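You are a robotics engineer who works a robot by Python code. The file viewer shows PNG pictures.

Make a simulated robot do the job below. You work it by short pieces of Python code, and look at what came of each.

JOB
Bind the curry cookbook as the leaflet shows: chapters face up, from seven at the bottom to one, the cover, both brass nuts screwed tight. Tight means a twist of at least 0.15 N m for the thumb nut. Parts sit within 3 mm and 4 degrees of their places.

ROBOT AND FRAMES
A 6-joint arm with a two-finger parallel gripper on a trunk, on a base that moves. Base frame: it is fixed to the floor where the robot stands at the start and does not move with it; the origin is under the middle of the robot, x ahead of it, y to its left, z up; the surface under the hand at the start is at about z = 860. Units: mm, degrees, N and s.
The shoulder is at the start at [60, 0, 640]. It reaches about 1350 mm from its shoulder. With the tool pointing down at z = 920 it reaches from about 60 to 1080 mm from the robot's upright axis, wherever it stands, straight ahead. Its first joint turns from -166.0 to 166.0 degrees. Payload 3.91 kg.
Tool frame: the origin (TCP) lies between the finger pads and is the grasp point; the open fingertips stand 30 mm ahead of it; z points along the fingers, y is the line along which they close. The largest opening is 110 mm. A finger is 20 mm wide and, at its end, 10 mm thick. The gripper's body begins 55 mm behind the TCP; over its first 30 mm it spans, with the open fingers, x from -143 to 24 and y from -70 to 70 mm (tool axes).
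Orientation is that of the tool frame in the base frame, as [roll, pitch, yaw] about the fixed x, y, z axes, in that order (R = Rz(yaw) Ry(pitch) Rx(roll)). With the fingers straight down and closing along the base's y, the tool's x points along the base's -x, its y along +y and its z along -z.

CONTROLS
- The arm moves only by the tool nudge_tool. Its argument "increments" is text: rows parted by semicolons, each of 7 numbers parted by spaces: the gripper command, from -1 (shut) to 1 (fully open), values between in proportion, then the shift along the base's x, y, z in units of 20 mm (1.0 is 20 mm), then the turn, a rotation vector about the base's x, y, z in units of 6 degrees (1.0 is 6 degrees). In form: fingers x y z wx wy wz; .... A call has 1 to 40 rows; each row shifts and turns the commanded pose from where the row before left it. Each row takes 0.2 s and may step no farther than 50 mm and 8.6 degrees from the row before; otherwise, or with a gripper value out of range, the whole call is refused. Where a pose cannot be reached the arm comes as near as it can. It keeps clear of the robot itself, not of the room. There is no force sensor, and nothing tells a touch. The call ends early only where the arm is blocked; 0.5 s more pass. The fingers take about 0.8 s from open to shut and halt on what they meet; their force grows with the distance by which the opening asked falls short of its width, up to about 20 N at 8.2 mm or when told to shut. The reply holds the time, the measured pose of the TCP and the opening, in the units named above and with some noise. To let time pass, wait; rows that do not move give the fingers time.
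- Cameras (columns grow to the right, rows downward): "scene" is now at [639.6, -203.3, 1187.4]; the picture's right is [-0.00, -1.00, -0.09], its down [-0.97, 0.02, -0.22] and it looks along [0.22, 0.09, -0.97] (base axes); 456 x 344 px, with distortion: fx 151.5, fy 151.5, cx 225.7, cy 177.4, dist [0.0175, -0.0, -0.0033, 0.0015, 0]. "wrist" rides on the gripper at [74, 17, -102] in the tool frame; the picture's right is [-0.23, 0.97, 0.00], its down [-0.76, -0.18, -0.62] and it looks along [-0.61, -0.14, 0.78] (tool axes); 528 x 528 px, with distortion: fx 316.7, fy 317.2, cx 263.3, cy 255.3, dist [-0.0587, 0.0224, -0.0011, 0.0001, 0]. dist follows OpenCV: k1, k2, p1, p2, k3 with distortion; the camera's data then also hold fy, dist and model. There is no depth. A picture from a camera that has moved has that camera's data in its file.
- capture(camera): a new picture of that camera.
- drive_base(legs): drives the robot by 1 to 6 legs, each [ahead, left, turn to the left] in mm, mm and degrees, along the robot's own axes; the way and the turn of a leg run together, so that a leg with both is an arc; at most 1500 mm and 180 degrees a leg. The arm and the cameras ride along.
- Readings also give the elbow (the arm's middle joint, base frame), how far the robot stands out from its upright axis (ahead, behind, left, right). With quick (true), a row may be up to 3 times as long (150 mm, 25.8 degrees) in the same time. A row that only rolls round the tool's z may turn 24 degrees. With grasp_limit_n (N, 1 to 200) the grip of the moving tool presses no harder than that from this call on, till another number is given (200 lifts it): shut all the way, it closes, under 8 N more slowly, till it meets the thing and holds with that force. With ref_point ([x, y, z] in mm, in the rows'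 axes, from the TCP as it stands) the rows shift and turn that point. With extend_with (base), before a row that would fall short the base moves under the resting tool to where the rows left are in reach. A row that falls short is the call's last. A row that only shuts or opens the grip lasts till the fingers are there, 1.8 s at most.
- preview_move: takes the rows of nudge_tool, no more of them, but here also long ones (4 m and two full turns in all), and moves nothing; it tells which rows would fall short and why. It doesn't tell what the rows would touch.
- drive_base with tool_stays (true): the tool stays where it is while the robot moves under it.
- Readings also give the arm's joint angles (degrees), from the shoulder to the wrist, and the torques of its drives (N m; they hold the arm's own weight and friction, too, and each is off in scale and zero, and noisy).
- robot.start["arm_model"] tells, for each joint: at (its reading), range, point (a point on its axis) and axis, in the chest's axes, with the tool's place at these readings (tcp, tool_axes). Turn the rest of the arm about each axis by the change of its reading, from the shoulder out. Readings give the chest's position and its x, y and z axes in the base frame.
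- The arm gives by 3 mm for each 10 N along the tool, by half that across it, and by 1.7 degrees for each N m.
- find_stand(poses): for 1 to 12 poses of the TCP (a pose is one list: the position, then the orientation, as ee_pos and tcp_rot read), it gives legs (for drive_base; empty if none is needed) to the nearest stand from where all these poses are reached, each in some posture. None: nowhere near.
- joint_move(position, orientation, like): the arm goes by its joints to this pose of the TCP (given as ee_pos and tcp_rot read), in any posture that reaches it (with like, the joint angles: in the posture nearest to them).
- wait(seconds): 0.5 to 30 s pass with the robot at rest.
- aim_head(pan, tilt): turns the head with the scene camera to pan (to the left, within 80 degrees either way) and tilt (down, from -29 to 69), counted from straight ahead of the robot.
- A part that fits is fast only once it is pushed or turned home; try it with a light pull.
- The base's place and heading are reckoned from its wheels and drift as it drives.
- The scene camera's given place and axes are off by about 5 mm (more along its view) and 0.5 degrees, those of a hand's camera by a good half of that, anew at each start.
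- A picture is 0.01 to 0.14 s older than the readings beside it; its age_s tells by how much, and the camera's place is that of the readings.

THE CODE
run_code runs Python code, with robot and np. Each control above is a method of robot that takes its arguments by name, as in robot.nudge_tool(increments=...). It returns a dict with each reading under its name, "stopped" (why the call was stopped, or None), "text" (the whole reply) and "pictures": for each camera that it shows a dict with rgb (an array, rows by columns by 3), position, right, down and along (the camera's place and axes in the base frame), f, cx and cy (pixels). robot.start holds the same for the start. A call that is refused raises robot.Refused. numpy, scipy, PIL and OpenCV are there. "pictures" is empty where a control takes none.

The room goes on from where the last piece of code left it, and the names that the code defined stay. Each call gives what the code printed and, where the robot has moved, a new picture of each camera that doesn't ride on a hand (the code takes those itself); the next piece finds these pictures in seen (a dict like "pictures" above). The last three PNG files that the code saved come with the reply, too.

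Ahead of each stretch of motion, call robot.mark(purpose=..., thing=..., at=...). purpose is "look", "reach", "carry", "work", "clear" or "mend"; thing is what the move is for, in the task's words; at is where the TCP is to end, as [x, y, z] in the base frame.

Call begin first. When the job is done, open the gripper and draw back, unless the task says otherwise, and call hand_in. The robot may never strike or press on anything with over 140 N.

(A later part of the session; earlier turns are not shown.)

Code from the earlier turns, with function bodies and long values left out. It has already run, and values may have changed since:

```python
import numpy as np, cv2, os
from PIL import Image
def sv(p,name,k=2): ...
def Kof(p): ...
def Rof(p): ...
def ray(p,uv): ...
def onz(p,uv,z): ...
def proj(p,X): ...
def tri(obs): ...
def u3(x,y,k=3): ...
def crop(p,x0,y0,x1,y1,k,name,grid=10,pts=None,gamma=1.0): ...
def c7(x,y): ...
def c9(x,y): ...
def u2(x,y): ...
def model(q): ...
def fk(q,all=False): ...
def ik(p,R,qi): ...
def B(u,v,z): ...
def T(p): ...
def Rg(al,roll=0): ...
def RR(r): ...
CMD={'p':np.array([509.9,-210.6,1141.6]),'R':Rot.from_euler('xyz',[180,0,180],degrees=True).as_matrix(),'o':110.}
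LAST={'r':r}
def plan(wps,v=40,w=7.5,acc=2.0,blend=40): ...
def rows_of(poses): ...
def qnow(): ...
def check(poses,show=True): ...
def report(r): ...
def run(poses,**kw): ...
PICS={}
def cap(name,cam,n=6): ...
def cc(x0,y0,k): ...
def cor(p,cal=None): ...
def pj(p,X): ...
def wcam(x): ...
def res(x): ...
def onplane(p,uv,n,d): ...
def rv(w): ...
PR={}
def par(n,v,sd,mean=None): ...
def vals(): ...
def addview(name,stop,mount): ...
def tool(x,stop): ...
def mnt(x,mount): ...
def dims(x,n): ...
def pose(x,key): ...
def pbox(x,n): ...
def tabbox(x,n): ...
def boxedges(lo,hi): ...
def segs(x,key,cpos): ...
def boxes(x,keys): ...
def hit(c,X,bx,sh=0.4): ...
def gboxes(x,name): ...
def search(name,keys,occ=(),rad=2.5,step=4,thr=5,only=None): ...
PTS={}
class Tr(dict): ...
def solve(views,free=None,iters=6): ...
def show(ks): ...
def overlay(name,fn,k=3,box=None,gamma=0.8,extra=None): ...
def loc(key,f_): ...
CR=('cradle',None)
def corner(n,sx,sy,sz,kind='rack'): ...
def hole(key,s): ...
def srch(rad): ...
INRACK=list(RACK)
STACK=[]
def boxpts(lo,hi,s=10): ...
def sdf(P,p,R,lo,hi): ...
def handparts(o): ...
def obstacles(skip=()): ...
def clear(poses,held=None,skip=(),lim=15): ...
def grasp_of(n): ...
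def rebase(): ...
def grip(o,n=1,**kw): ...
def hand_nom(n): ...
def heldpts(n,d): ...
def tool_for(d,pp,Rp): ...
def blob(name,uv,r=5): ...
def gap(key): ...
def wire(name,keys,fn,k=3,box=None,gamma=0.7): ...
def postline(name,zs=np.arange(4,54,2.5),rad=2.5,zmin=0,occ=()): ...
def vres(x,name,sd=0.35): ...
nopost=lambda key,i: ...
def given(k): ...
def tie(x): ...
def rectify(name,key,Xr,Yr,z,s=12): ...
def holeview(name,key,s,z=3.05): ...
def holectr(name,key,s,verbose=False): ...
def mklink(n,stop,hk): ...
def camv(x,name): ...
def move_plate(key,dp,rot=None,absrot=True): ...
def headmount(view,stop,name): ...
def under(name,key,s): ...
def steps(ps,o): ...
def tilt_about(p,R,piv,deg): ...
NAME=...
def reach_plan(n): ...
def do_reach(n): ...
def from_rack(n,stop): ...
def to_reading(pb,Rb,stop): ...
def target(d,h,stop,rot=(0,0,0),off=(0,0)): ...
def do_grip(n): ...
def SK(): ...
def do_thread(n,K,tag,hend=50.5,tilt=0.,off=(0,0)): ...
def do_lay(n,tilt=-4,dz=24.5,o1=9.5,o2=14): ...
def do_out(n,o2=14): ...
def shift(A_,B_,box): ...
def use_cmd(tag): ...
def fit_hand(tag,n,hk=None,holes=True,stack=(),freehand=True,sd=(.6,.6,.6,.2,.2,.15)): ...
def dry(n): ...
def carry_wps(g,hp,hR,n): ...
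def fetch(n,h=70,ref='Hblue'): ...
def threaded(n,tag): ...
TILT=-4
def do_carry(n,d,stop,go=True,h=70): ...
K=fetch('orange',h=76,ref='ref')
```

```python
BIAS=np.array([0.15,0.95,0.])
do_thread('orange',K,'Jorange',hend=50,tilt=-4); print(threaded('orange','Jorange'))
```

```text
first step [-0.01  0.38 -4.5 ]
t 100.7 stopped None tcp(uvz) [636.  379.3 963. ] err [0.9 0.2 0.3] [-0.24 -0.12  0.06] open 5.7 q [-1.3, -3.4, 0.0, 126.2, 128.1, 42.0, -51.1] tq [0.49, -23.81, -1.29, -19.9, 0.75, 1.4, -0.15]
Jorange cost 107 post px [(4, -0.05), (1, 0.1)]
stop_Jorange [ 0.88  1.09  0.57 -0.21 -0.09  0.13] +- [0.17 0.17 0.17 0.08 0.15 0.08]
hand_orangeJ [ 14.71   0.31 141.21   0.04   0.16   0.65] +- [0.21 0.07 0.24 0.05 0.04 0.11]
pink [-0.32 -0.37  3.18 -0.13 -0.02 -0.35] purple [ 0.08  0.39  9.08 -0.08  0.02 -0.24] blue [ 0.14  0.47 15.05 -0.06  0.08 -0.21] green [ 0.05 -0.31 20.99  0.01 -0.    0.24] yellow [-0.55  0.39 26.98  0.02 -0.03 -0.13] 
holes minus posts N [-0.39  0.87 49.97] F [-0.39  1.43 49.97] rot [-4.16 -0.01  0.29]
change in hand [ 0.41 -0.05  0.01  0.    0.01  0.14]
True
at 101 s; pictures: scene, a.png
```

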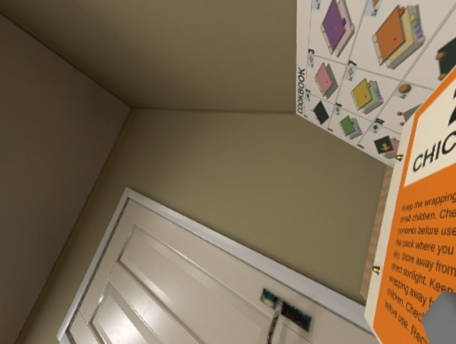

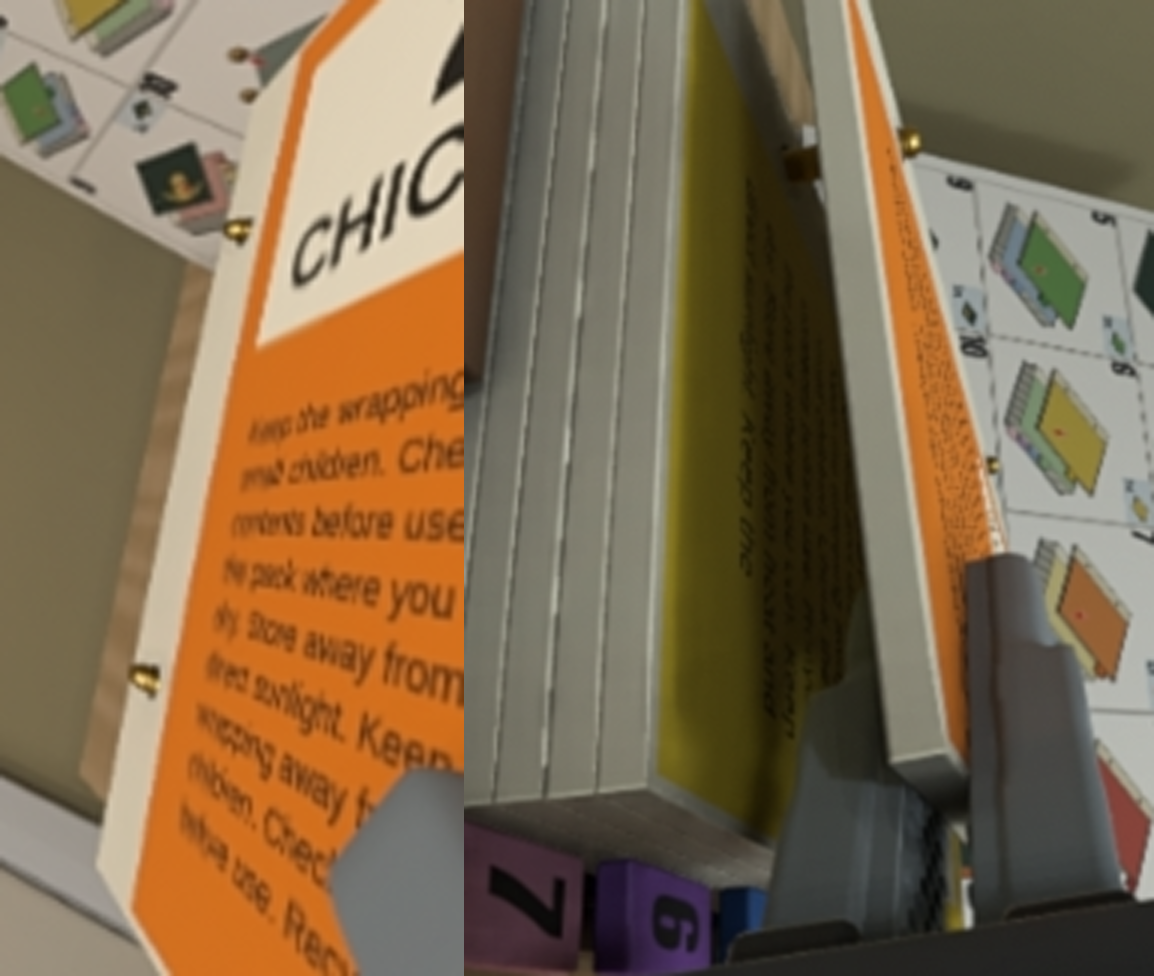

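```python
do_lay('orange',tilt=0); do_out('orange'); dry('red')
```

```text
clearance [(6.0, 'fing', 'stack', 1)]
t 101.6 stopped None tcp(uvz) [635.3 379.3 958.8] err [ 0.2  0.7 -0.5] [-0.05 -0.01 -0.04] open 9.9 q [-1.3, -3.3, 0.0, 126.6, 128.6, 42.4, -51.7] tq [0.3, -23.12, -1.08, -20.07, 0.7, 1.22, -0.09]
clearance [(3.9, 'fing', 'stack', 0)]
t 103.0 stopped None tcp(uvz) [569.5 364.6 961.9] err [0.4 0.  0.1] [ 0.04 -0.07 -0.13] open 13.8 q [-3.0, -9.8, 0.0, 132.6, 130.1, 40.9, -52.4] tq [0.13, -15.17, -1.19, -19.29, 0.53, 1.02, -0.05]
rows 17 qmin [ -3. -16. 107.  -8.  28. -52.] qmax [ 12. -10. 133. 130.  53.  19.] max step [ 2.  2.  4. 20.  6. 15.]
clearance [(6.6, 'fing', 'red', 14), (12.0, 'fing', 'stack', 0)]
rows 19 qmin [ -1. -10. 100.  -8.  33. -48.] qmax [ 12.  -4. 125. 126.  55.  14.] max step [ 2.  2.  3. 16.  4. 11.]
clearance [(0.8, 'held', 'rib11', 0), (2.0, 'held', 'rib1-1', 0), (5.1, 'held', 'rack', 0), (10.1, 'held', 'post1', 18), (10.2, 'held', 'post-1', 18), (15.6, 'held', 'table', 0)]
at 103 s; pictures: scene, a.png
```

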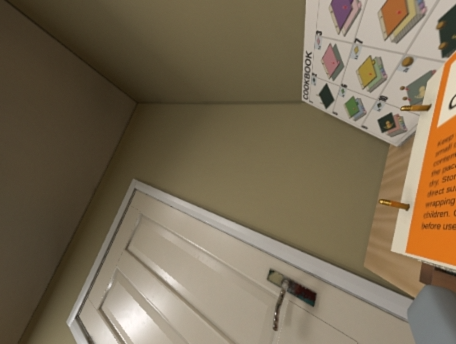

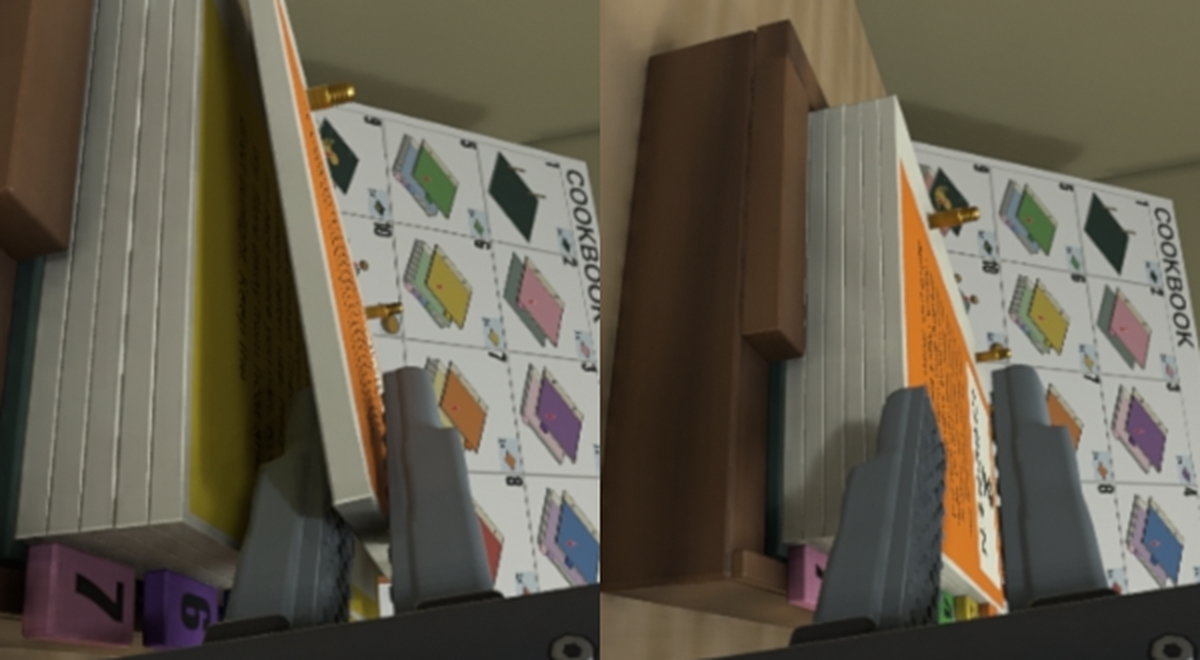

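```python
HM=np.array([0.55,1.25,0.3,-0.1,-0.1,0.0]); PR['stop_ref']=[HM.copy(),HM.copy(),np.ones(6)]
K=fetch('red',h=80,ref='ref')
```

```text
rows 17 qmin [ -3. -16. 107.  -8.  28. -52.] qmax [ 12. -10. 133. 130.  53.  19.] max step [ 2.  2.  4. 20.  6. 15.]
clearance [(6.6, 'fing', 'red', 14), (12.0, 'fing', 'stack', 0)]
t 106.8 stopped None tcp(uvz) [ 654.    99.7 1008.8] err [-1.6 -0.7 -0.4] [ 0.  -0.1  0.4] open 19.9 q [12.1, -10.5, 0.0, 110.8, -7.2, 45.0, 12.3] tq [-0.12, -16.08, -1.02, -20.5, -0.17, -0.83, 0.0]
cost 58 tool - grasp point [-1.9  -0.71 -0.11]
stop_Gred [ 0.35  0.25  0.33  0.   -0.19  0.18] +- [0.11 0.05 0.06 0.03 0.08 0.07]
t 107.4 stopped None tcp(uvz) [ 654.1   99.6 1008.7] err [-1.6 -0.8 -0.5] [ 0.  -0.1  0.4] open 5.9 q [12.1, -10.5, 0.0, 110.8, -7.2, 45.1, 12.3] tq [0.43, -16.46, -1.5, -21.19, -0.11, -0.75, 0.05]
cost 48 from rack [ 12.21  -0.05 142.21  -0.11   0.26   0.03]
rows 19 qmin [ -1. -11. 100.  -7.  33. -47.] qmax [ 12.  -5. 124. 125.  55.  14.] max step [ 2.  1.  3. 16.  4. 11.]
clearance [(0.6, 'held', 'rib11', 0), (1.9, 'held', 'rib1-1', 0), (3.4, 'held', 'rack', 0), (13.7, 'held', 'table', 0)]
t 111.6 stopped None tcp(uvz) [633.5 378.  994.1] err [ 0.1 -0.4  1.6] [-0.16  0.14  0.18] open 5.9 q [-1.2, -5.0, 0.0, 124.4, 124.8, 40.3, -46.5] tq [0.09, -22.34, -1.52, -20.48, 0.76, 1.26, -0.15]
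Hreds -1 [378.25 268.56] len 8.3 model 8.2 contrast 90.0 off [-0.01 -0.  ]
Hreds 1 [401.23 156.43] len 8.2 model 7.7 contrast 53.0 off [-0.14 -0.36]
Hred cost 102 post px [(8, -0.0), (3, 0.01)]
stop_Hred [ 0.72  1.16  0.47 -0.13 -0.07  0.26] +- [0.13 0.18 0.16 0.07 0.13 0.05]
hand_red [ 13.53   0.2  142.5   -0.07   0.17   0.48] +- [0.14 0.07 0.21 0.05 0.04 0.09]
pink [-0.13 -0.32  3.02 -0.07  0.02 -0.41] purple [-0.1  -0.08  9.05 -0.06 -0.04 -0.31] blue [ 0.07  0.31 15.01 -0.01  0.01 -0.19] green [-0.01 -0.34 20.96  0.05 -0.   -0.19] yellow [-0.05  0.16 27.   -0.   -0.   -0.2 ] orange [-0.86 -0.31 33.01 -0.02  0.   -0.3 ] 
holes minus posts N [-1.01  0.83 80.35] F [-1.01  1.48 80.14] rot [-3.9   0.1   0.34]
at 112 s; pictures: scene, a.png, b.png
```

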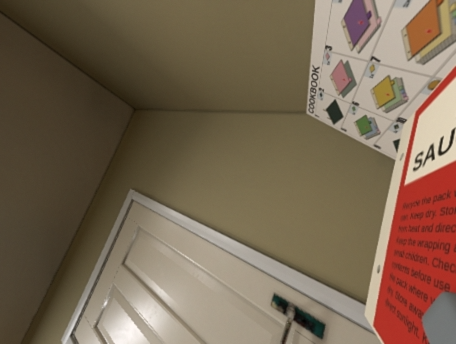

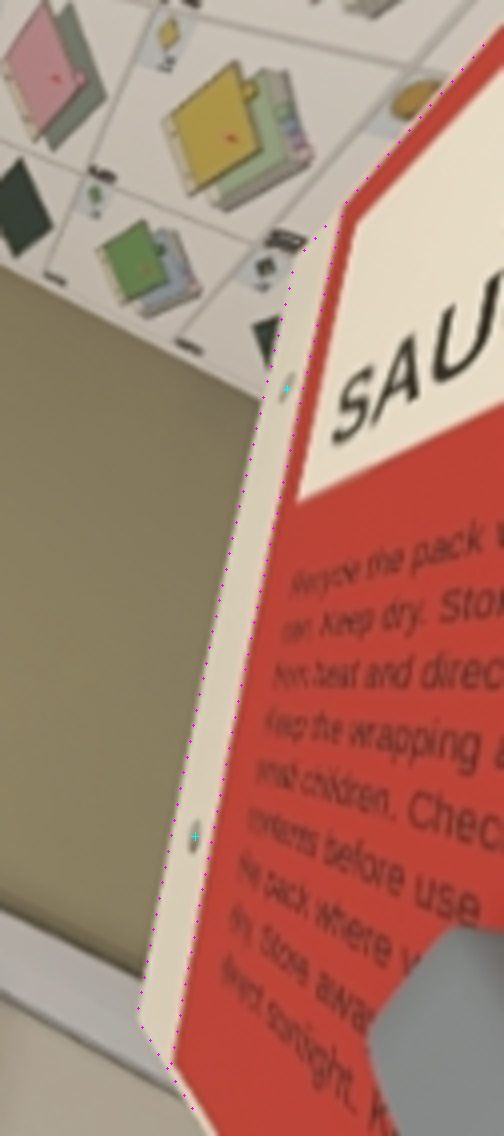

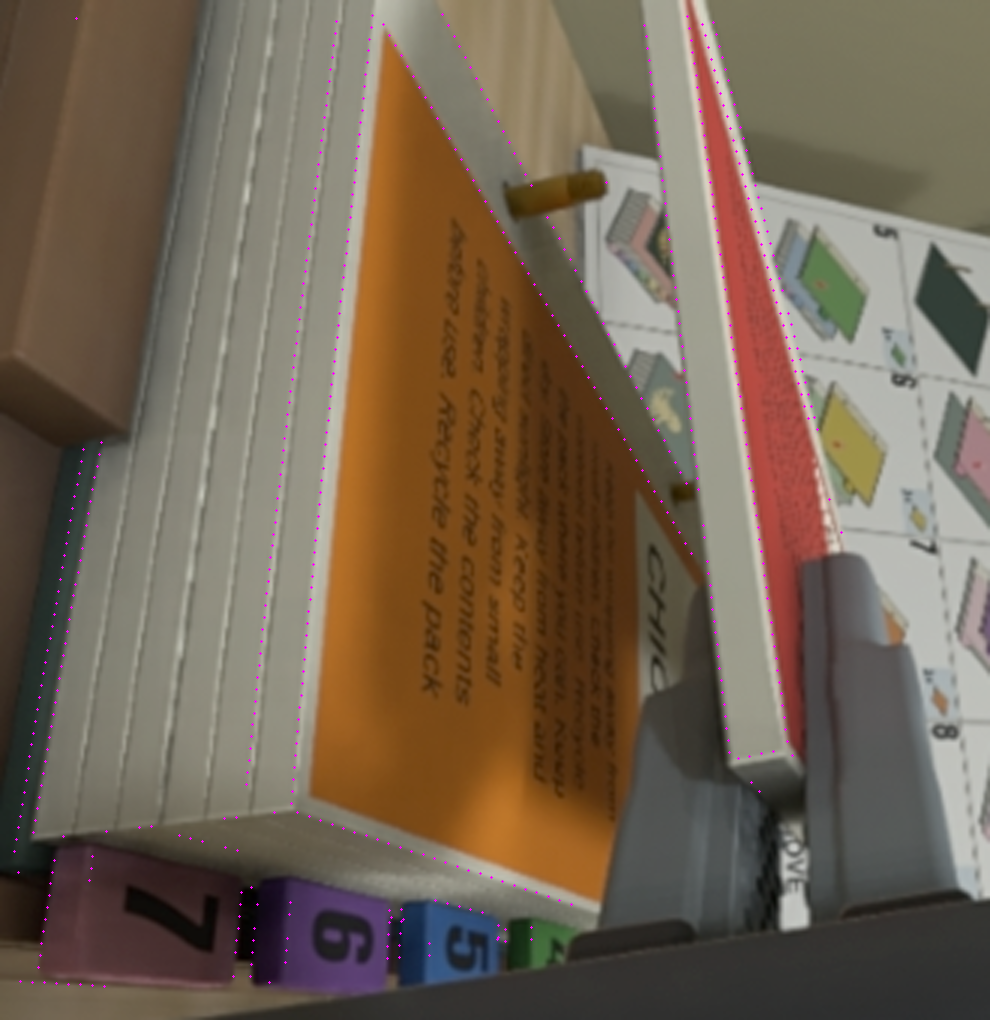

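```python
def do_thread(n,K,tag,hend=50.5,tilt=0.,off=(0,0)):
    d=PR['hand_'+K[3]][0]; x=vals(); h0=(pose(x,K)[0]-pose(x,CR)[0])[2]; t=dims(x,n)[2]
    tg=lambda h,tl: target(d,h,K[2],rot=(tl,0,0),off=off)
    top=56.4+t/2; hs=list(np.linspace(h0,top+2,max(2,int(np.ceil((h0-top-2)/6.5)))+1)[1:-1])+list(np.linspace(top+2,hend,max(3,int(np.ceil((top+2-hend)/3))+1)))
    ps=[(*tg(h,tilt),0) for h in hs]; print('first step',T(ps[0][0]-CMD['p']),np.round(hs,1)); clear(ps,lim=8)
    robot.mark(purpose='carry',thing=NAME[n],at=ps[-1][0].round(0).tolist())
    run(ps); cap(tag+'s','scene',6); cap(tag+'w','wrist',4)
    a=cv2.resize(PICS[tag+'s']['rgb'][100:344,340:456],None,fx=4,fy=4,interpolation=cv2.INTER_CUBIC); b=cv2.resize(PICS[tag+'w']['rgb'][0:325,100:330],(690,976),interpolation=cv2.INTER_CUBIC)
    Image.fromarray(np.hstack([a,b])).save('a.png')
do_thread('red',K,'Jred',hend=51,tilt=-4.3); print(threaded('red','Jred'))
```

```text
first step [ 0.4   0.21 -5.54] [74.  67.7 61.5 58.9 56.2 53.6 51. ]
clearance [(6.4, 'fing', 'stack', 6)]
t 113.4 stopped None tcp(uvz) [632.9 378.8 964.6] err [-0.9  0.2  0.6] [ 0.08 -0.13  0.12] open 5.9 q [-1.3, -3.6, 0.0, 126.4, 128.4, 41.9, -51.3] tq [0.33, -23.57, -1.09, -19.73, 0.81, 1.34, -0.23]
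Jred cost 85 post px [(1, -0.79), (1, -0.02)]
stop_Jred [ 1.    1.42 -0.01 -0.19 -0.18  0.08] +- [0.3  0.21 0.24 0.11 0.17 0.08]
hand_redJ [ 13.87   0.26 142.38  -0.03   0.14   0.57] +- [0.21 0.07 0.24 0.06 0.04 0.11]
pink [-0.46 -0.38  3.1  -0.11  0.07 -0.5 ] purple [-0.03  0.31  9.05 -0.05  0.01 -0.36] blue [-0.07 -0.1  14.96  0.04 -0.01 -0.13] green [-0.    0.15 21.01 -0.01  0.01 -0.11] yellow [ 0.   -0.3  26.98  0.02 -0.01  0.18] orange [-0.42 -0.14 32.95  0.02 -0.04 -0.03] 
holes minus posts N [ 0.49  1.12 50.43] F [ 0.49  0.94 50.68] rot [-4.33 -0.13 -0.1 ]
change in hand [ 0.34  0.06 -0.13  0.04 -0.03  0.09]
True
at 113 s; pictures: scene, a.png
```

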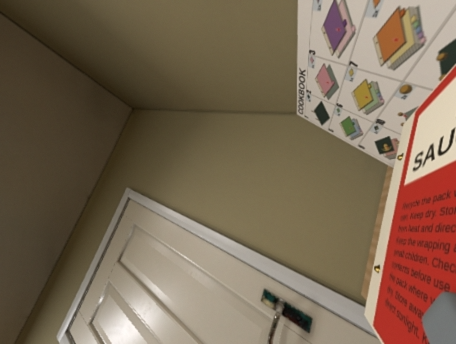

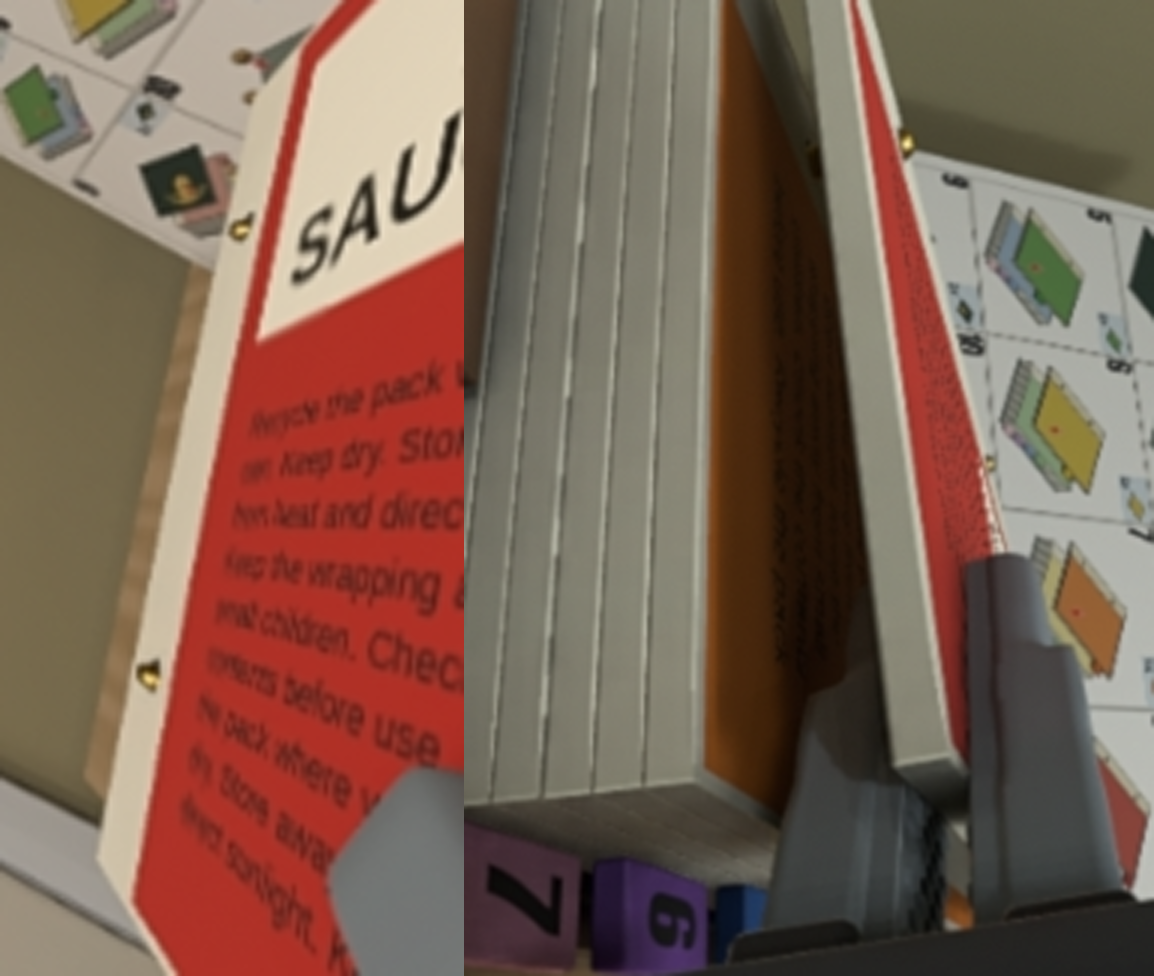

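```python
def do_ease(n,o1=9.5,dz=0.8):
    p1=CMD['p']+[0,0,dz]; robot.mark(purpose='clear',thing=NAME[n],at=p1.round(0).tolist()); run([(p1,CMD['R'],o1)])
    cap('K'+n+'w','wrist',3); cap('K'+n+'s','scene',3)
do_ease('red'); do_out('red')
print(PR['cdim'][0],PR['rack_cover'][0],PR['rack_green'][0],PR['pdim'][0])
de=17.6-PR['cdim'][0][3]; PR['cdim'][0][3]+=de; PR['cdim'][1][3]=17.6; PR['cdim'][2][3]=0.7; PR['rack_cover'][0][2]+=de; PR['rack_cover'][1][2]=PR['rack_cover'][0][2]
CK=('rack','cover')
def hv(name,key,s,z):
    h=vals()['post'][0]/2*s; a=rectify(name,key,(h-16,h+16),(-14,22),z); a=np.clip((a-a.min())/(np.percentile(a,97)-a.min()+1e-6)*220,0,255).astype(np.uint8).copy()
    cv2.circle(a,(16*12,22*12),int(3.5*12),(255,0,255),1); e=dims(vals(),key[1])[3]; cv2.line(a,(0,int((22-e)*12)),(384,int((22-e)*12)),(0,255,255),1); return a
Image.fromarray(np.hstack([hv(v,CK,-1,2.4) for v in ['Gredw','Qredw','G7w0','P7w']])).save('b.png')
sv(PICS['Gredw'],'c.png',2)
```

```text
t 114.1 stopped None tcp(uvz) [633.1 378.4 964.6] err [-0.7 -0.2 -0.2] [ 0.   -0.07  0.11] open 9.7 q [-1.4, -3.7, 0.0, 126.3, 128.2, 41.7, -51.0] tq [0.39, -23.25, -0.98, -20.11, 0.63, 1.22, -0.1]
clearance [(3.3, 'fing', 'stack', 0)]
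t 115.6 stopped None tcp(uvz) [568.2 363.4 967.1] err [ 0.4 -1.2 -0.2] [-0.02  0.07  0.01] open 13.8 q [-3.0, -10.4, 0.0, 132.4, 129.5, 40.2, -51.6] tq [0.31, -14.61, -1.15, -19.14, 0.47, 1.09, -0.06]
[204.58 156.26   4.82  15.26] [725.35  28.8  886.43   0.07   0.05   0.03] [726.13 136.96 886.06   0.14  -0.07  -0.02] [199.49 150.07   6.15  14.56]
at 116 s; pictures: scene, a.png, b.png, c.png
```

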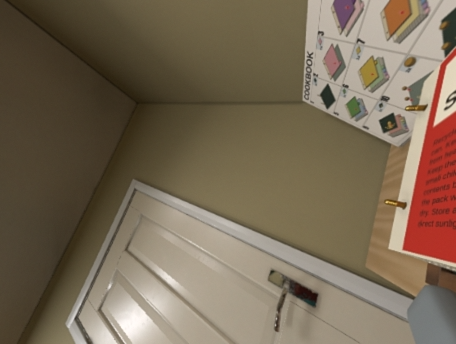

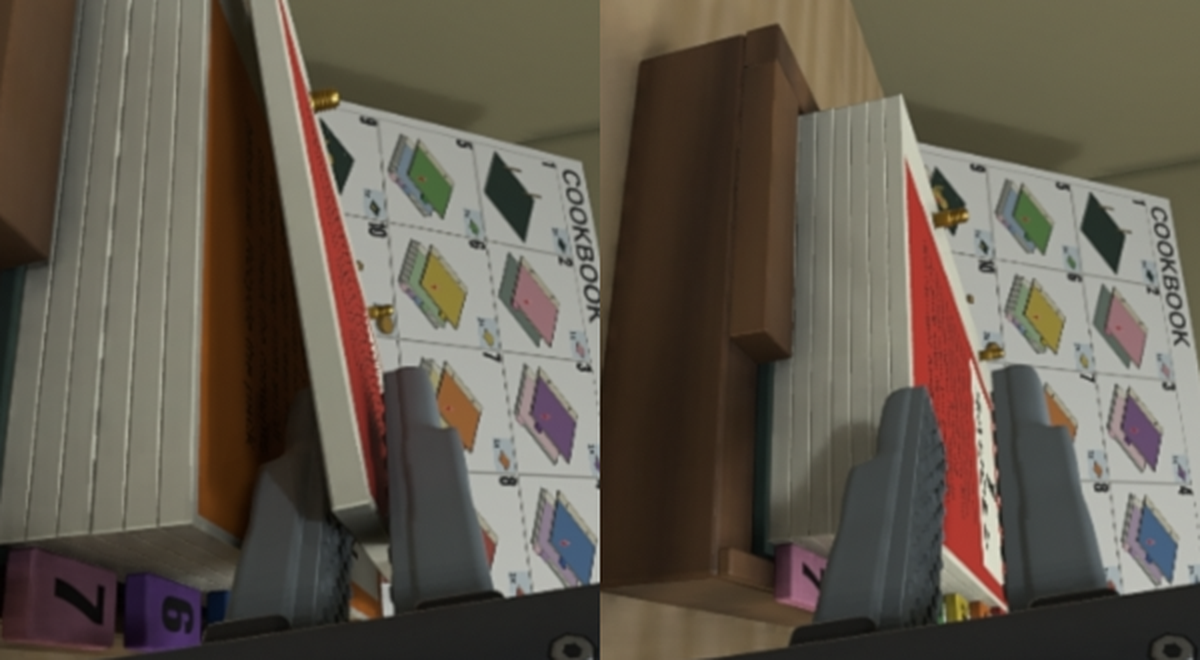

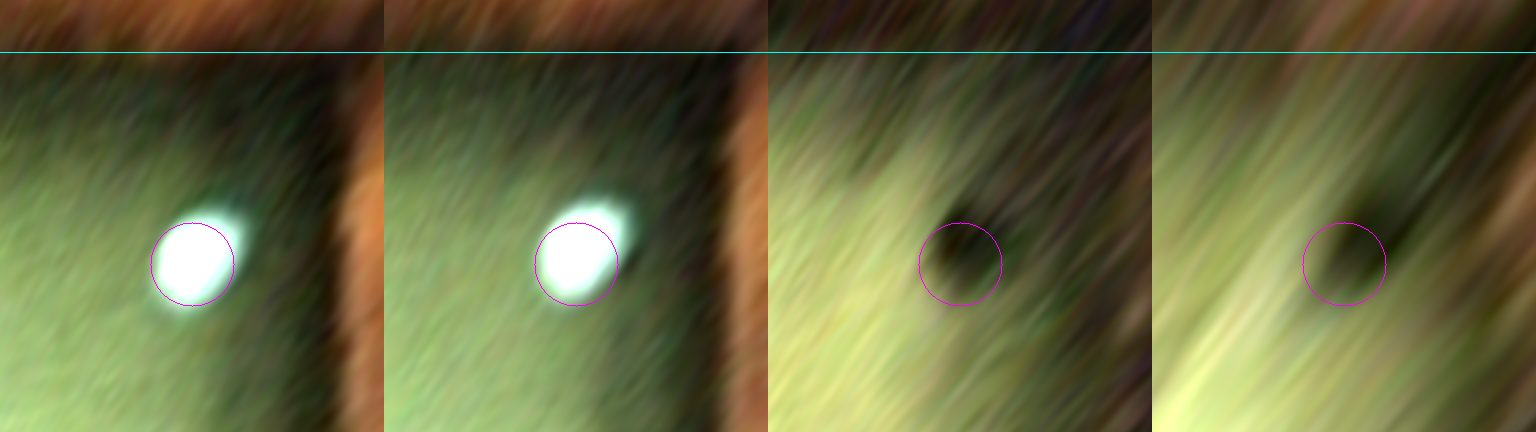

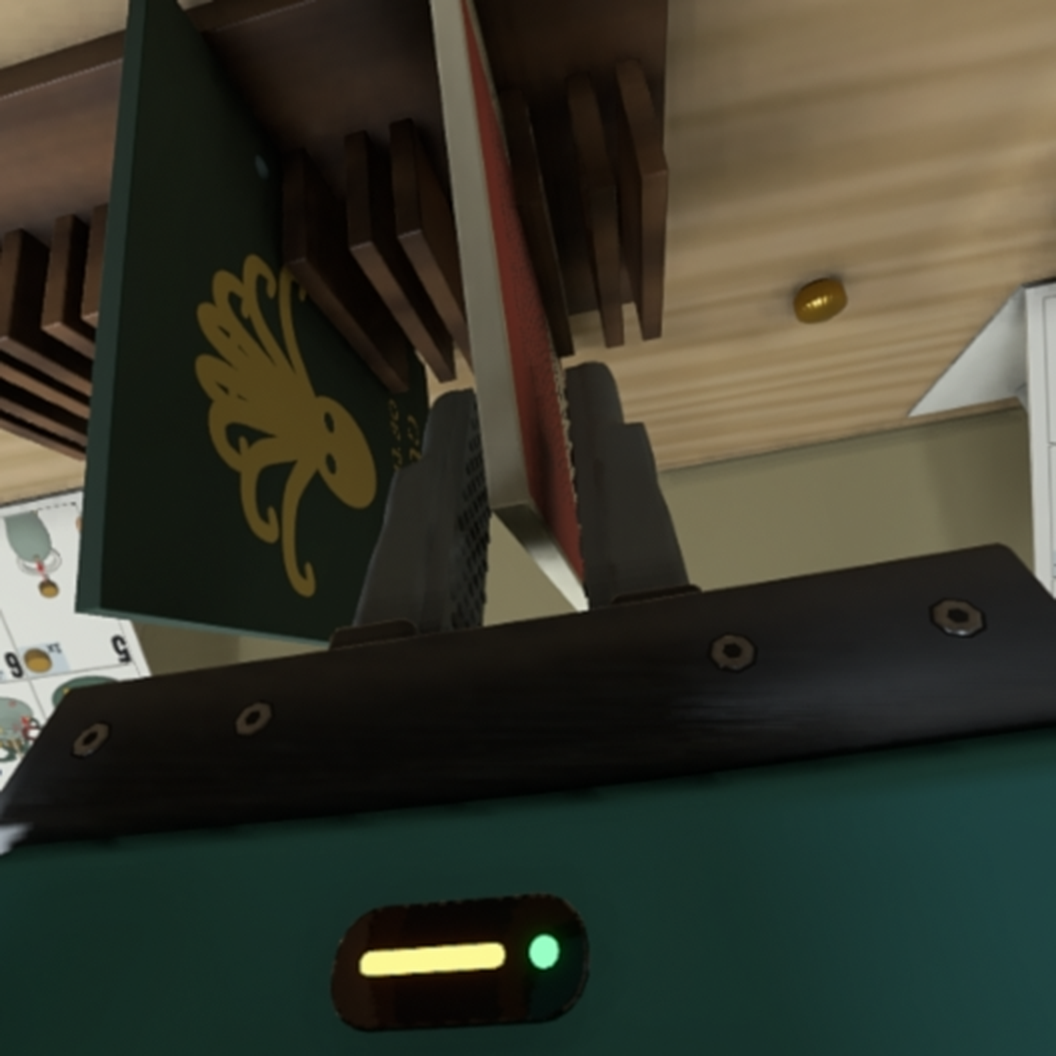

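```python
TILT=-5.5; n='cover'
HM=np.array([0.75,1.25,0.3,-0.12,-0.1,0.1]); PR['stop_ref']=[HM.copy(),HM.copy(),np.ones(6)]
dry(n)
do_reach(n); e=tool(vals(),'G'+n)[0]-grasp_of(n); assert np.abs(e).max()<3.5, e
d=do_grip(n); assert 2.5<LAST['r']['opening']<7
tag=do_carry(n,d,'ref',h=82)
K=fit_hand(tag,n,stack=SK(),holes=False)
overlay(tag+'s','a.png',k=4,box=(330,60,456,344),gamma=0.6); overlay(tag+'w','b.png',k=3,box=(0,0,330,340))
Image.fromarray(np.hstack([hv(tag+'s',K,s,2.4) for s in (-1,1)])).save('c.png')
```

```text
rows 18 qmin [ -3. -17. 107.  -1.  29. -52.] qmax [ 20. -10. 132. 130.  54.  14.] max step [ 3.  2.  3. 19.  6. 14.]
clearance [(7.3, 'fing', 'cover', 17), (12.9, 'fing', 'stack', 0)]
rows 19 qmin [ -1. -11. 100.  -1.  34. -46.] qmax [ 20.  -5. 124. 123.  56.   8.] max step [ 2.  2.  3. 15.  4. 10.]
clearance [(1.6, 'held', 'rib31', 2), (2.6, 'held', 'rib3-1', 0), (5.0, 'held', 'rack', 0), (10.5, 'held', 'post1', 18), (10.6, 'held', 'post-1', 18), (15.5, 'held', 'table', 0)]
rows 18 qmin [ -3. -17. 107.  -1.  29. -52.] qmax [ 20. -10. 132. 130.  54.  14.] max step [ 3.  2.  3. 19.  6. 14.]
clearance [(7.3, 'fing', 'cover', 17), (12.9, 'fing', 'stack', 0)]
t 119.6 stopped None tcp(uvz) [ 651.8   27.1 1017.1] err [-0.8 -1.2  1.6] [ 0.  -0.2  0.2] open 19.8 q [20.6, -11.4, 0.0, 110.9, -0.4, 45.2, 0.7] tq [0.82, -15.34, -1.46, -20.56, 0.15, -0.88, 0.0]
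cost 28 tool - grasp point [-1.62 -1.    0.73]
stop_Gcover [-0.25  0.48 -0.88  0.06  0.03  0.06] +- [0.68 0.16 0.31 0.08 0.16 0.09]
t 120.2 stopped None tcp(uvz) [ 651.8   26.8 1016.7] err [-0.8 -1.5  1.2] [ 0.08 -0.1   0.16] open 4.9 q [20.7, -11.4, 0.0, 110.9, -0.1, 45.2, 0.4] tq [1.14, -15.07, -1.11, -20.57, -0.16, -0.74, -0.02]
cost 26 from rack [ 12.91   0.32 145.87  -0.03   0.     0.22]
rows 18 qmin [ -1. -11. 100.  -1.  34. -46.] qmax [ 21.  -5. 124. 123.  55.   8.] max step [ 2.  1.  3. 16.  4. 11.]
clearance [(1.4, 'held', 'rib31', 0), (2.5, 'held', 'rib3-1', 0), (3.2, 'held', 'rack', 0), (13.5, 'held', 'table', 0)]
t 124.2 stopped None tcp(uvz) [630.5 375.8 999.9] err [-0.8  0.4  1.9] [-0.14 -0.16  0.12] open 4.9 q [-1.2, -5.8, 0.0, 124.1, 122.9, 38.7, -45.5] tq [1.26, -21.78, -1.58, -20.67, 0.87, 1.1, -0.13]
Hcover cost 116 post px [(11, 0.01), (0, nan)]
stop_Hcover [ 0.15  1.5   0.73 -0.11 -0.02  0.3 ] +- [0.18 0.21 0.19 0.08 0.12 0.09]
hand_cover [ 14.04   0.15 146.22  -0.13  -0.08   0.67] +- [0.25 0.1  0.3  0.07 0.07 0.14]
pink [-0.23 -0.46  3.03 -0.09  0.03 -0.39] purple [-0.26  0.03  9.02 -0.02 -0.13 -0.27] blue [-0.23 -0.03 15.05 -0.04 -0.14 -0.31] green [-0.14  0.05 20.95  0.07 -0.05 -0.23] yellow [-0.07 -0.4  26.95  0.06 -0.    0.01] orange [-0.03  0.19 33.01 -0.01  0.   -0.2 ] red [-0.91 -0.48 38.92 -0.07  0.16 -0.37] 
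holes minus posts N [-1.48  1.09 82.4 ] F [-1.48  1.65 82.57] rot [-5.43 -0.1   0.29]
at 124 s; pictures: scene, a.png, b.png, c.png
```

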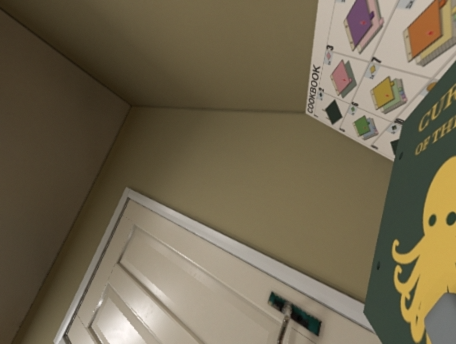

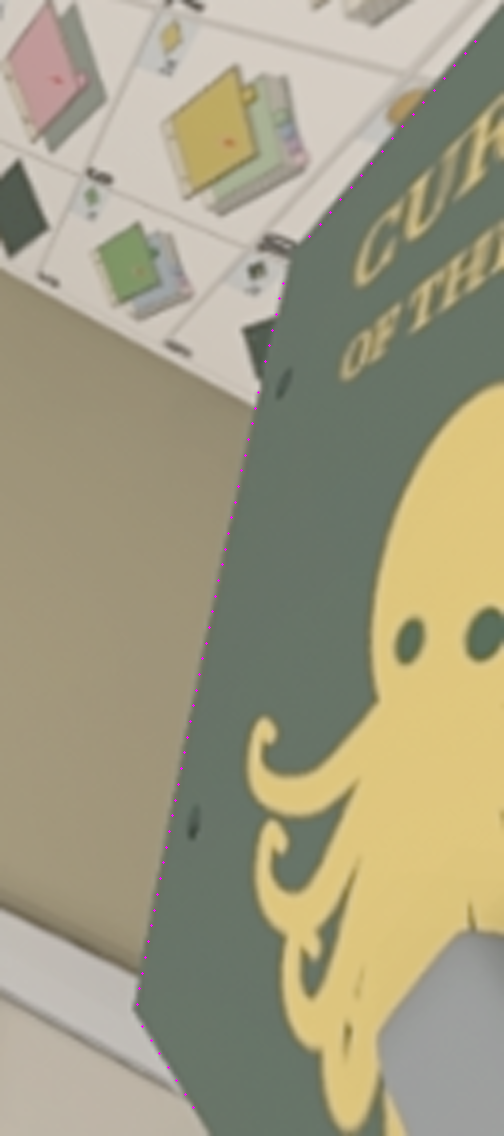

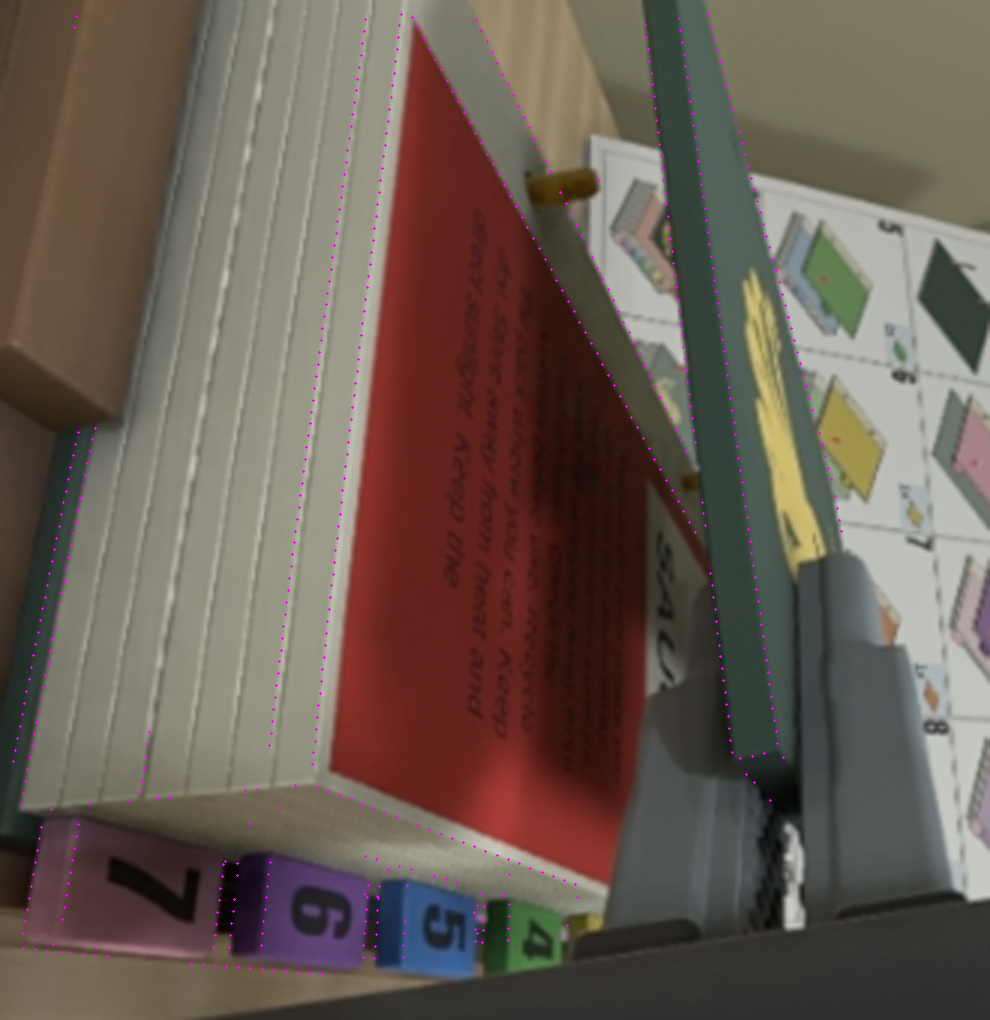

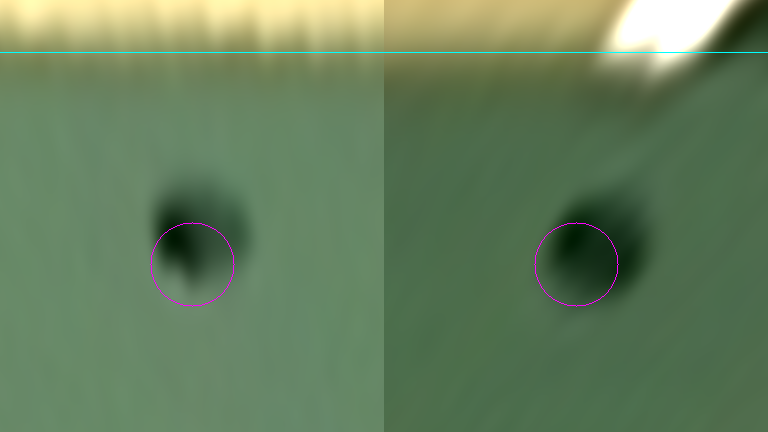

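```python
PR['cdim']=[np.array([205.,156.2,5.15,17.2]),np.array([205.,156.2,5.15,17.2]),np.array([.8,.8,.05,1.2])]
tag='Hcover'; key=K
for rad in (2,1.5,1.5):
    search(tag+'s',[key],rad=rad); search(tag+'w',[key,CR]+SK(),rad=rad,only=nopost); postline(tag+'w',occ=[key]+SK(),zmin=44,zs=np.arange(4,55.5,0.7))
    PTS[tag+'s']=[(hole(key,s),holectr(tag+'s',key,s),0.12) for s in (-1,1)]
    c=solve([tag+'s',tag+'w'],free=lambda k:k in('stop_'+tag,'hand_cover','cdim') or k.startswith('book_'),iters=5)
[holectr(tag+'s',key,s,True) for s in (-1,1)]; show(['cdim','hand_cover','stop_Hcover']); gap(key)
print([(a[0],round(a[1],1),round(a[5],2)) for a in postline(tag+'w',occ=[key]+SK(),zmin=44,zs=np.arange(4,55.5,0.7))])
Image.fromarray(np.hstack([hv(tag+'s',K,s,2.57) for s in (-1,1)]+[hv('Hreds',('hand','red','Hred','red'),s,3.07) for s in (-1,1)])).save('c.png')
wire('Hcoverw',[CR],'a.png',k=8,box=(160,40,260,180))
```

```text
Hcovers -1 [378.05 265.  ] len 8.5 model 8.0 contrast 33.0 off [-0.24  0.02]
Hcovers 1 [400.55 155.46] len 8.3 model 7.6 contrast 23.0 off [ 0.01 -0.1 ]
cdim [206.04 156.26   5.14  16.85] +- [0.34 0.55 0.05 0.44]
hand_cover [ 13.2    0.36 146.93   0.03  -0.04   0.35] +- [0.14 0.08 0.22 0.07 0.04 0.15]
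stop_Hcover [ 0.11  1.48  0.72 -0.11 -0.06  0.31] +- [0.19 0.21 0.19 0.08 0.13 0.09]
holes minus posts N [-0.43  1.47 82.61] F [-0.43  1.43 82.84] rot [-5.27 -0.12 -0.02]
[(-1, np.float64(44.6), np.float64(0.27)), (-1, np.float64(45.3), np.float64(0.29)), (-1, np.float64(46.0), np.float64(0.02)), (-1, np.float64(46.7), np.float64(-0.04)), (-1, np.float64(47.4), np.float64(0.04)), (-1, np.float64(48.1), np.float64(0.07)), (-1, np.float64(48.8), np.float64(-0.03)), (-1, np.float64(49.5), np.float64(-0.11)), (-1, np.float64(50.2), np.float64(-0.06)), (-1, np.float64(50.9), np.float64(0.01)), (-1, np.float64(51.6), np.float64(0.1)), (-1, np.float64(52.3), np.float64(0.07)), (-1, np.float64(53.0), np.float64(-0.02)), (-1, np.float64(53.7), np.float64(0.01)), (-1, np.float64(54.4), np.float64(0.08)), (-1, np.float64(55.1), np.float64(0.26))]
at 124 s; pictures: c.png, a.png
```

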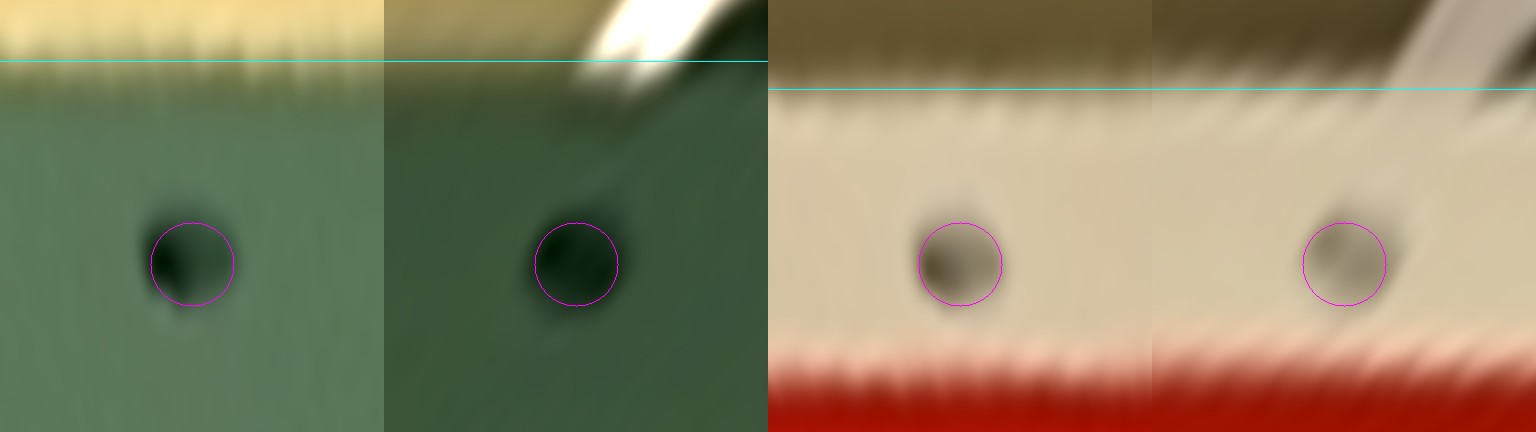

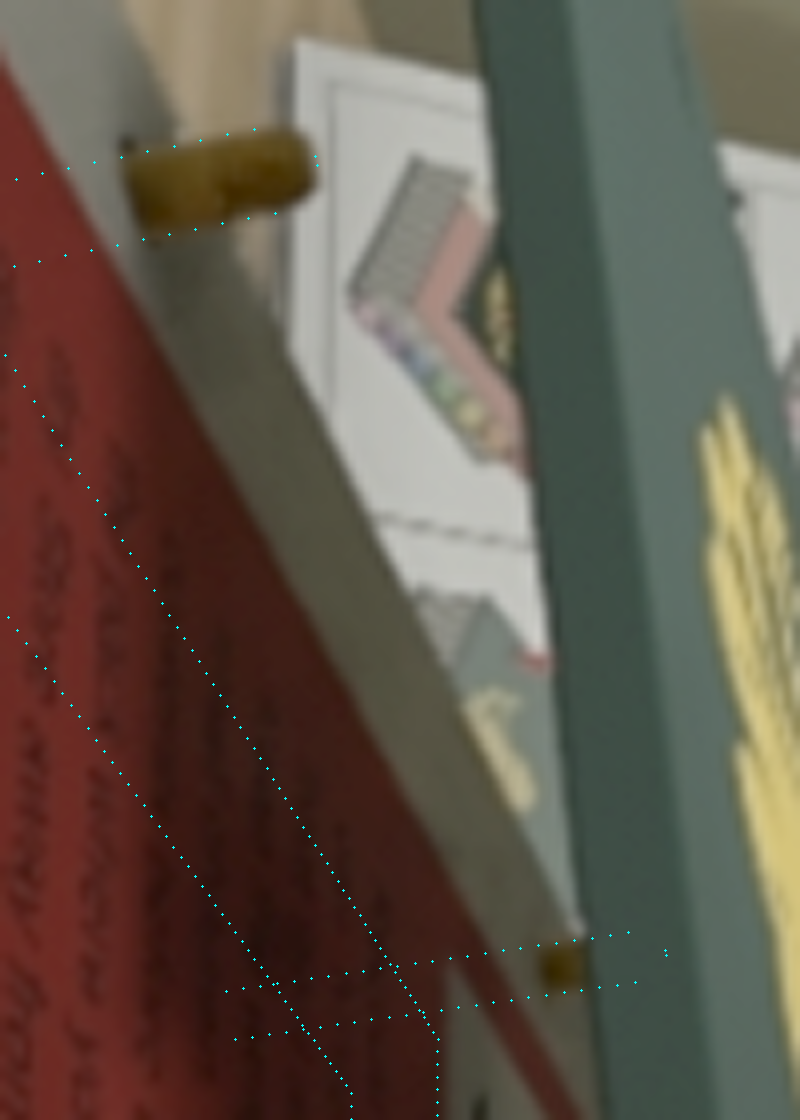

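```python
do_thread('cover',K,'Jcover',hend=50.5,tilt=-5.5); print(threaded('cover','Jcover'))
```

```text
first step [ 0.63 -0.55 -4.78] [77.3 71.8 66.4 61.  58.4 55.7 53.1 50.5]
clearance [(2.8, 'fing', 'stack', 7)]
t 126.2 stopped None tcp(uvz) [631.1 374.6 967.5] err [-0.8 -0.4  1.1] [ 0.09 -0.28  0.11] open 4.9 q [-1.1, -4.4, 0.0, 126.3, 126.3, 40.9, -50.0] tq [-0.07, -22.55, -1.23, -19.8, 0.83, 1.2, -0.19]
Jcover cost 96 post px [(1, -0.01), (1, 1.32)]
stop_Jcover [ 0.62  1.4   0.36 -0.12 -0.25  0.41] +- [0.23 0.22 0.21 0.1  0.15 0.1 ]
hand_coverJ [ 13.17   0.37 146.98  -0.03  -0.03   0.38] +- [0.22 0.07 0.25 0.07 0.05 0.12]
pink [-0.46 -0.14  2.99 -0.11  0.04 -0.22] purple [ 0.08 -0.43  9.08 -0.1   0.09 -0.44] blue [-0.08 -0.44 14.95  0.13 -0.01 -0.46] green [-0.05  0.16 21.   -0.   -0.   -0.19] yellow [-0.05  0.15 27.    0.    0.   -0.19] orange [-0.05  0.17 33.   -0.   -0.   -0.19] red [-0.37  0.31 38.9  -0.09 -0.07 -0.12] 
holes minus posts N [ 0.53  0.86 50.19] F [ 0.53  1.11 50.52] rot [-5.57 -0.18  0.12]
change in hand [-0.03  0.    0.05 -0.06  0.01  0.03]
True
at 126 s; pictures: scene, a.png
```

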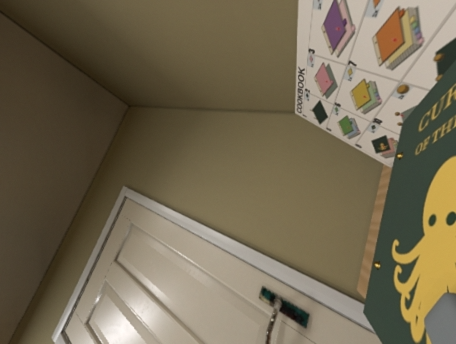

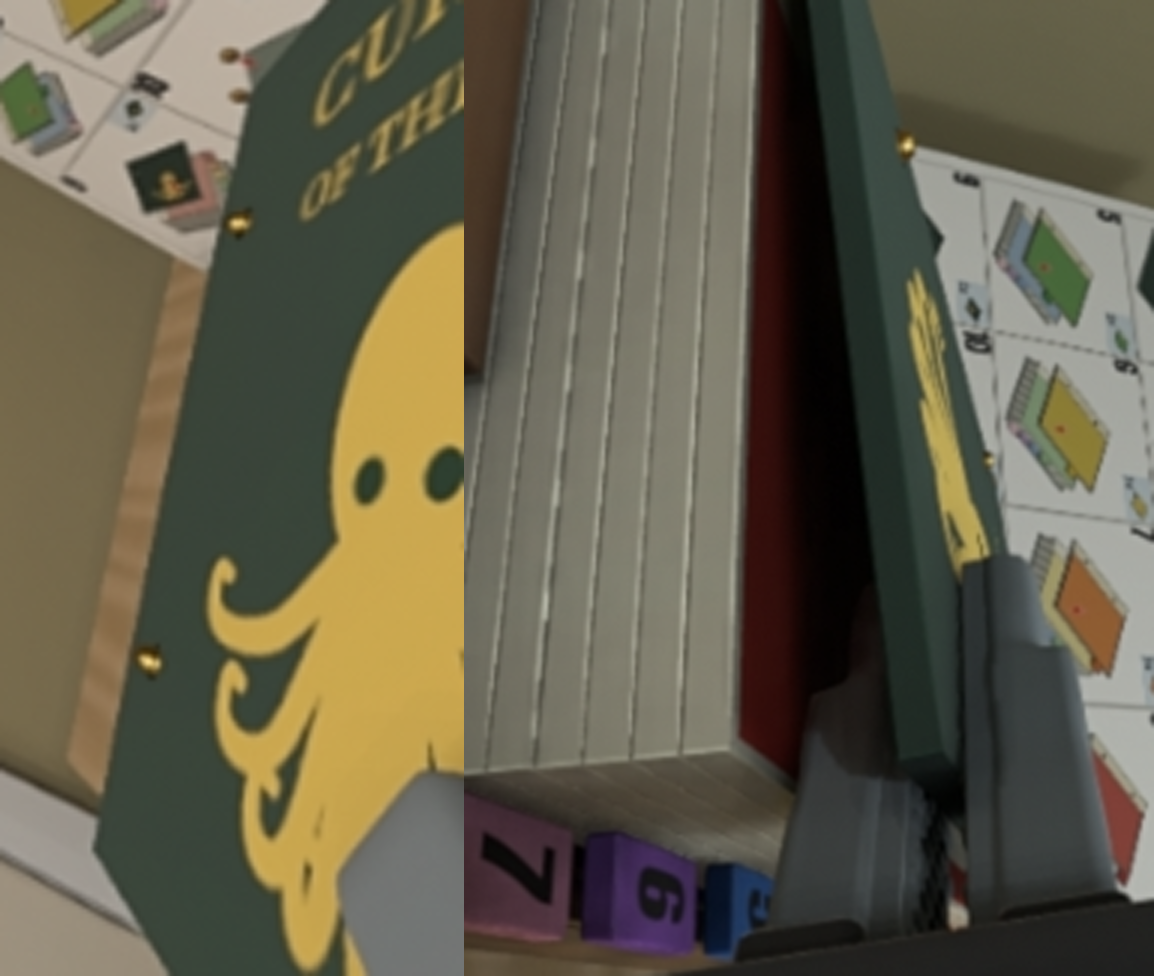

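```python
do_ease('cover',o1=10,dz=2.2)
p1=CMD['p']+B(-12,-60,4); ps=steps(plan([(p1,CMD['R'],13.5,0.4)],acc=1.5),13.5); clear(ps,lim=25)
robot.mark(purpose='clear',thing='cover',at=p1.round(0).tolist()); run(ps); STACK.append('cover')
par('book_cover',np.r_[PR['cradle'][0][:3]+[0,0,44.5],PR['cradle'][0][3:]],[.7,.7,.4,.2,.2,.5])
cap('Ccoverw','wrist',5); cap('Ccovers','scene',5)
sv(np.hstack([PICS['Kcoverw']['rgb'][:330,80:380],PICS['Ccoverw']['rgb'][:330,30:330]]),'a.png',2)
def nutcrop(v,c,r=24,k=7):
    x=vals(); cm=camv(x,v); u,w=pj(cm,c)[0].round().astype(int); a=np.pad(PICS[v]['rgb'],((r,r),(r,r),(0,0)))[w:w+2*r,u:u+2*r]
    return cv2.resize((255*(a/255.)**0.8).astype(np.uint8),None,fx=k,fy=k,interpolation=cv2.INTER_CUBIC)
x=vals(); print(x['pt_nutN'],x['pt_nutF'])
Image.fromarray(np.vstack([np.hstack([nutcrop(v,x['pt_nutF']) for v in ['Gredw','Ggreenw','L1s3','P7s']]),np.hstack([nutcrop(v,x['pt_nutN']) for v in ['L1w2','W0b','L1s3','P7s']])])).save('b.png')
```

```text
t 127.2 stopped None tcp(uvz) [631.  374.  969.1] err [-0.9 -1.   0.5] [ 0.07 -0.14  0.1 ] open 9.7 q [-1.1, -4.5, 0.0, 126.1, 125.9, 40.6, -49.5] tq [0.4, -22.81, -1.34, -19.73, 0.77, 1.13, -0.08]
clearance [(1.4, 'fing', 'stack', 0), (18.4, 'body', 'cradle', 0), (24.4, 'body', 'stack', 0)]
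t 128.7 stopped None tcp(uvz) [619.1 315.2 974.6] err [-0.8  0.3  2. ] [-0.07 -0.16  0.19] open 14.0 q [5.2, -7.6, 0.0, 128.8, 119.0, 44.8, -44.5] tq [0.91, -18.29, -1.53, -19.43, 0.7, 1.06, -0.12]
[603.99 187.05 868.21] [851.22 245.57 869.62]
at 129 s; pictures: scene, a.png, b.png
```

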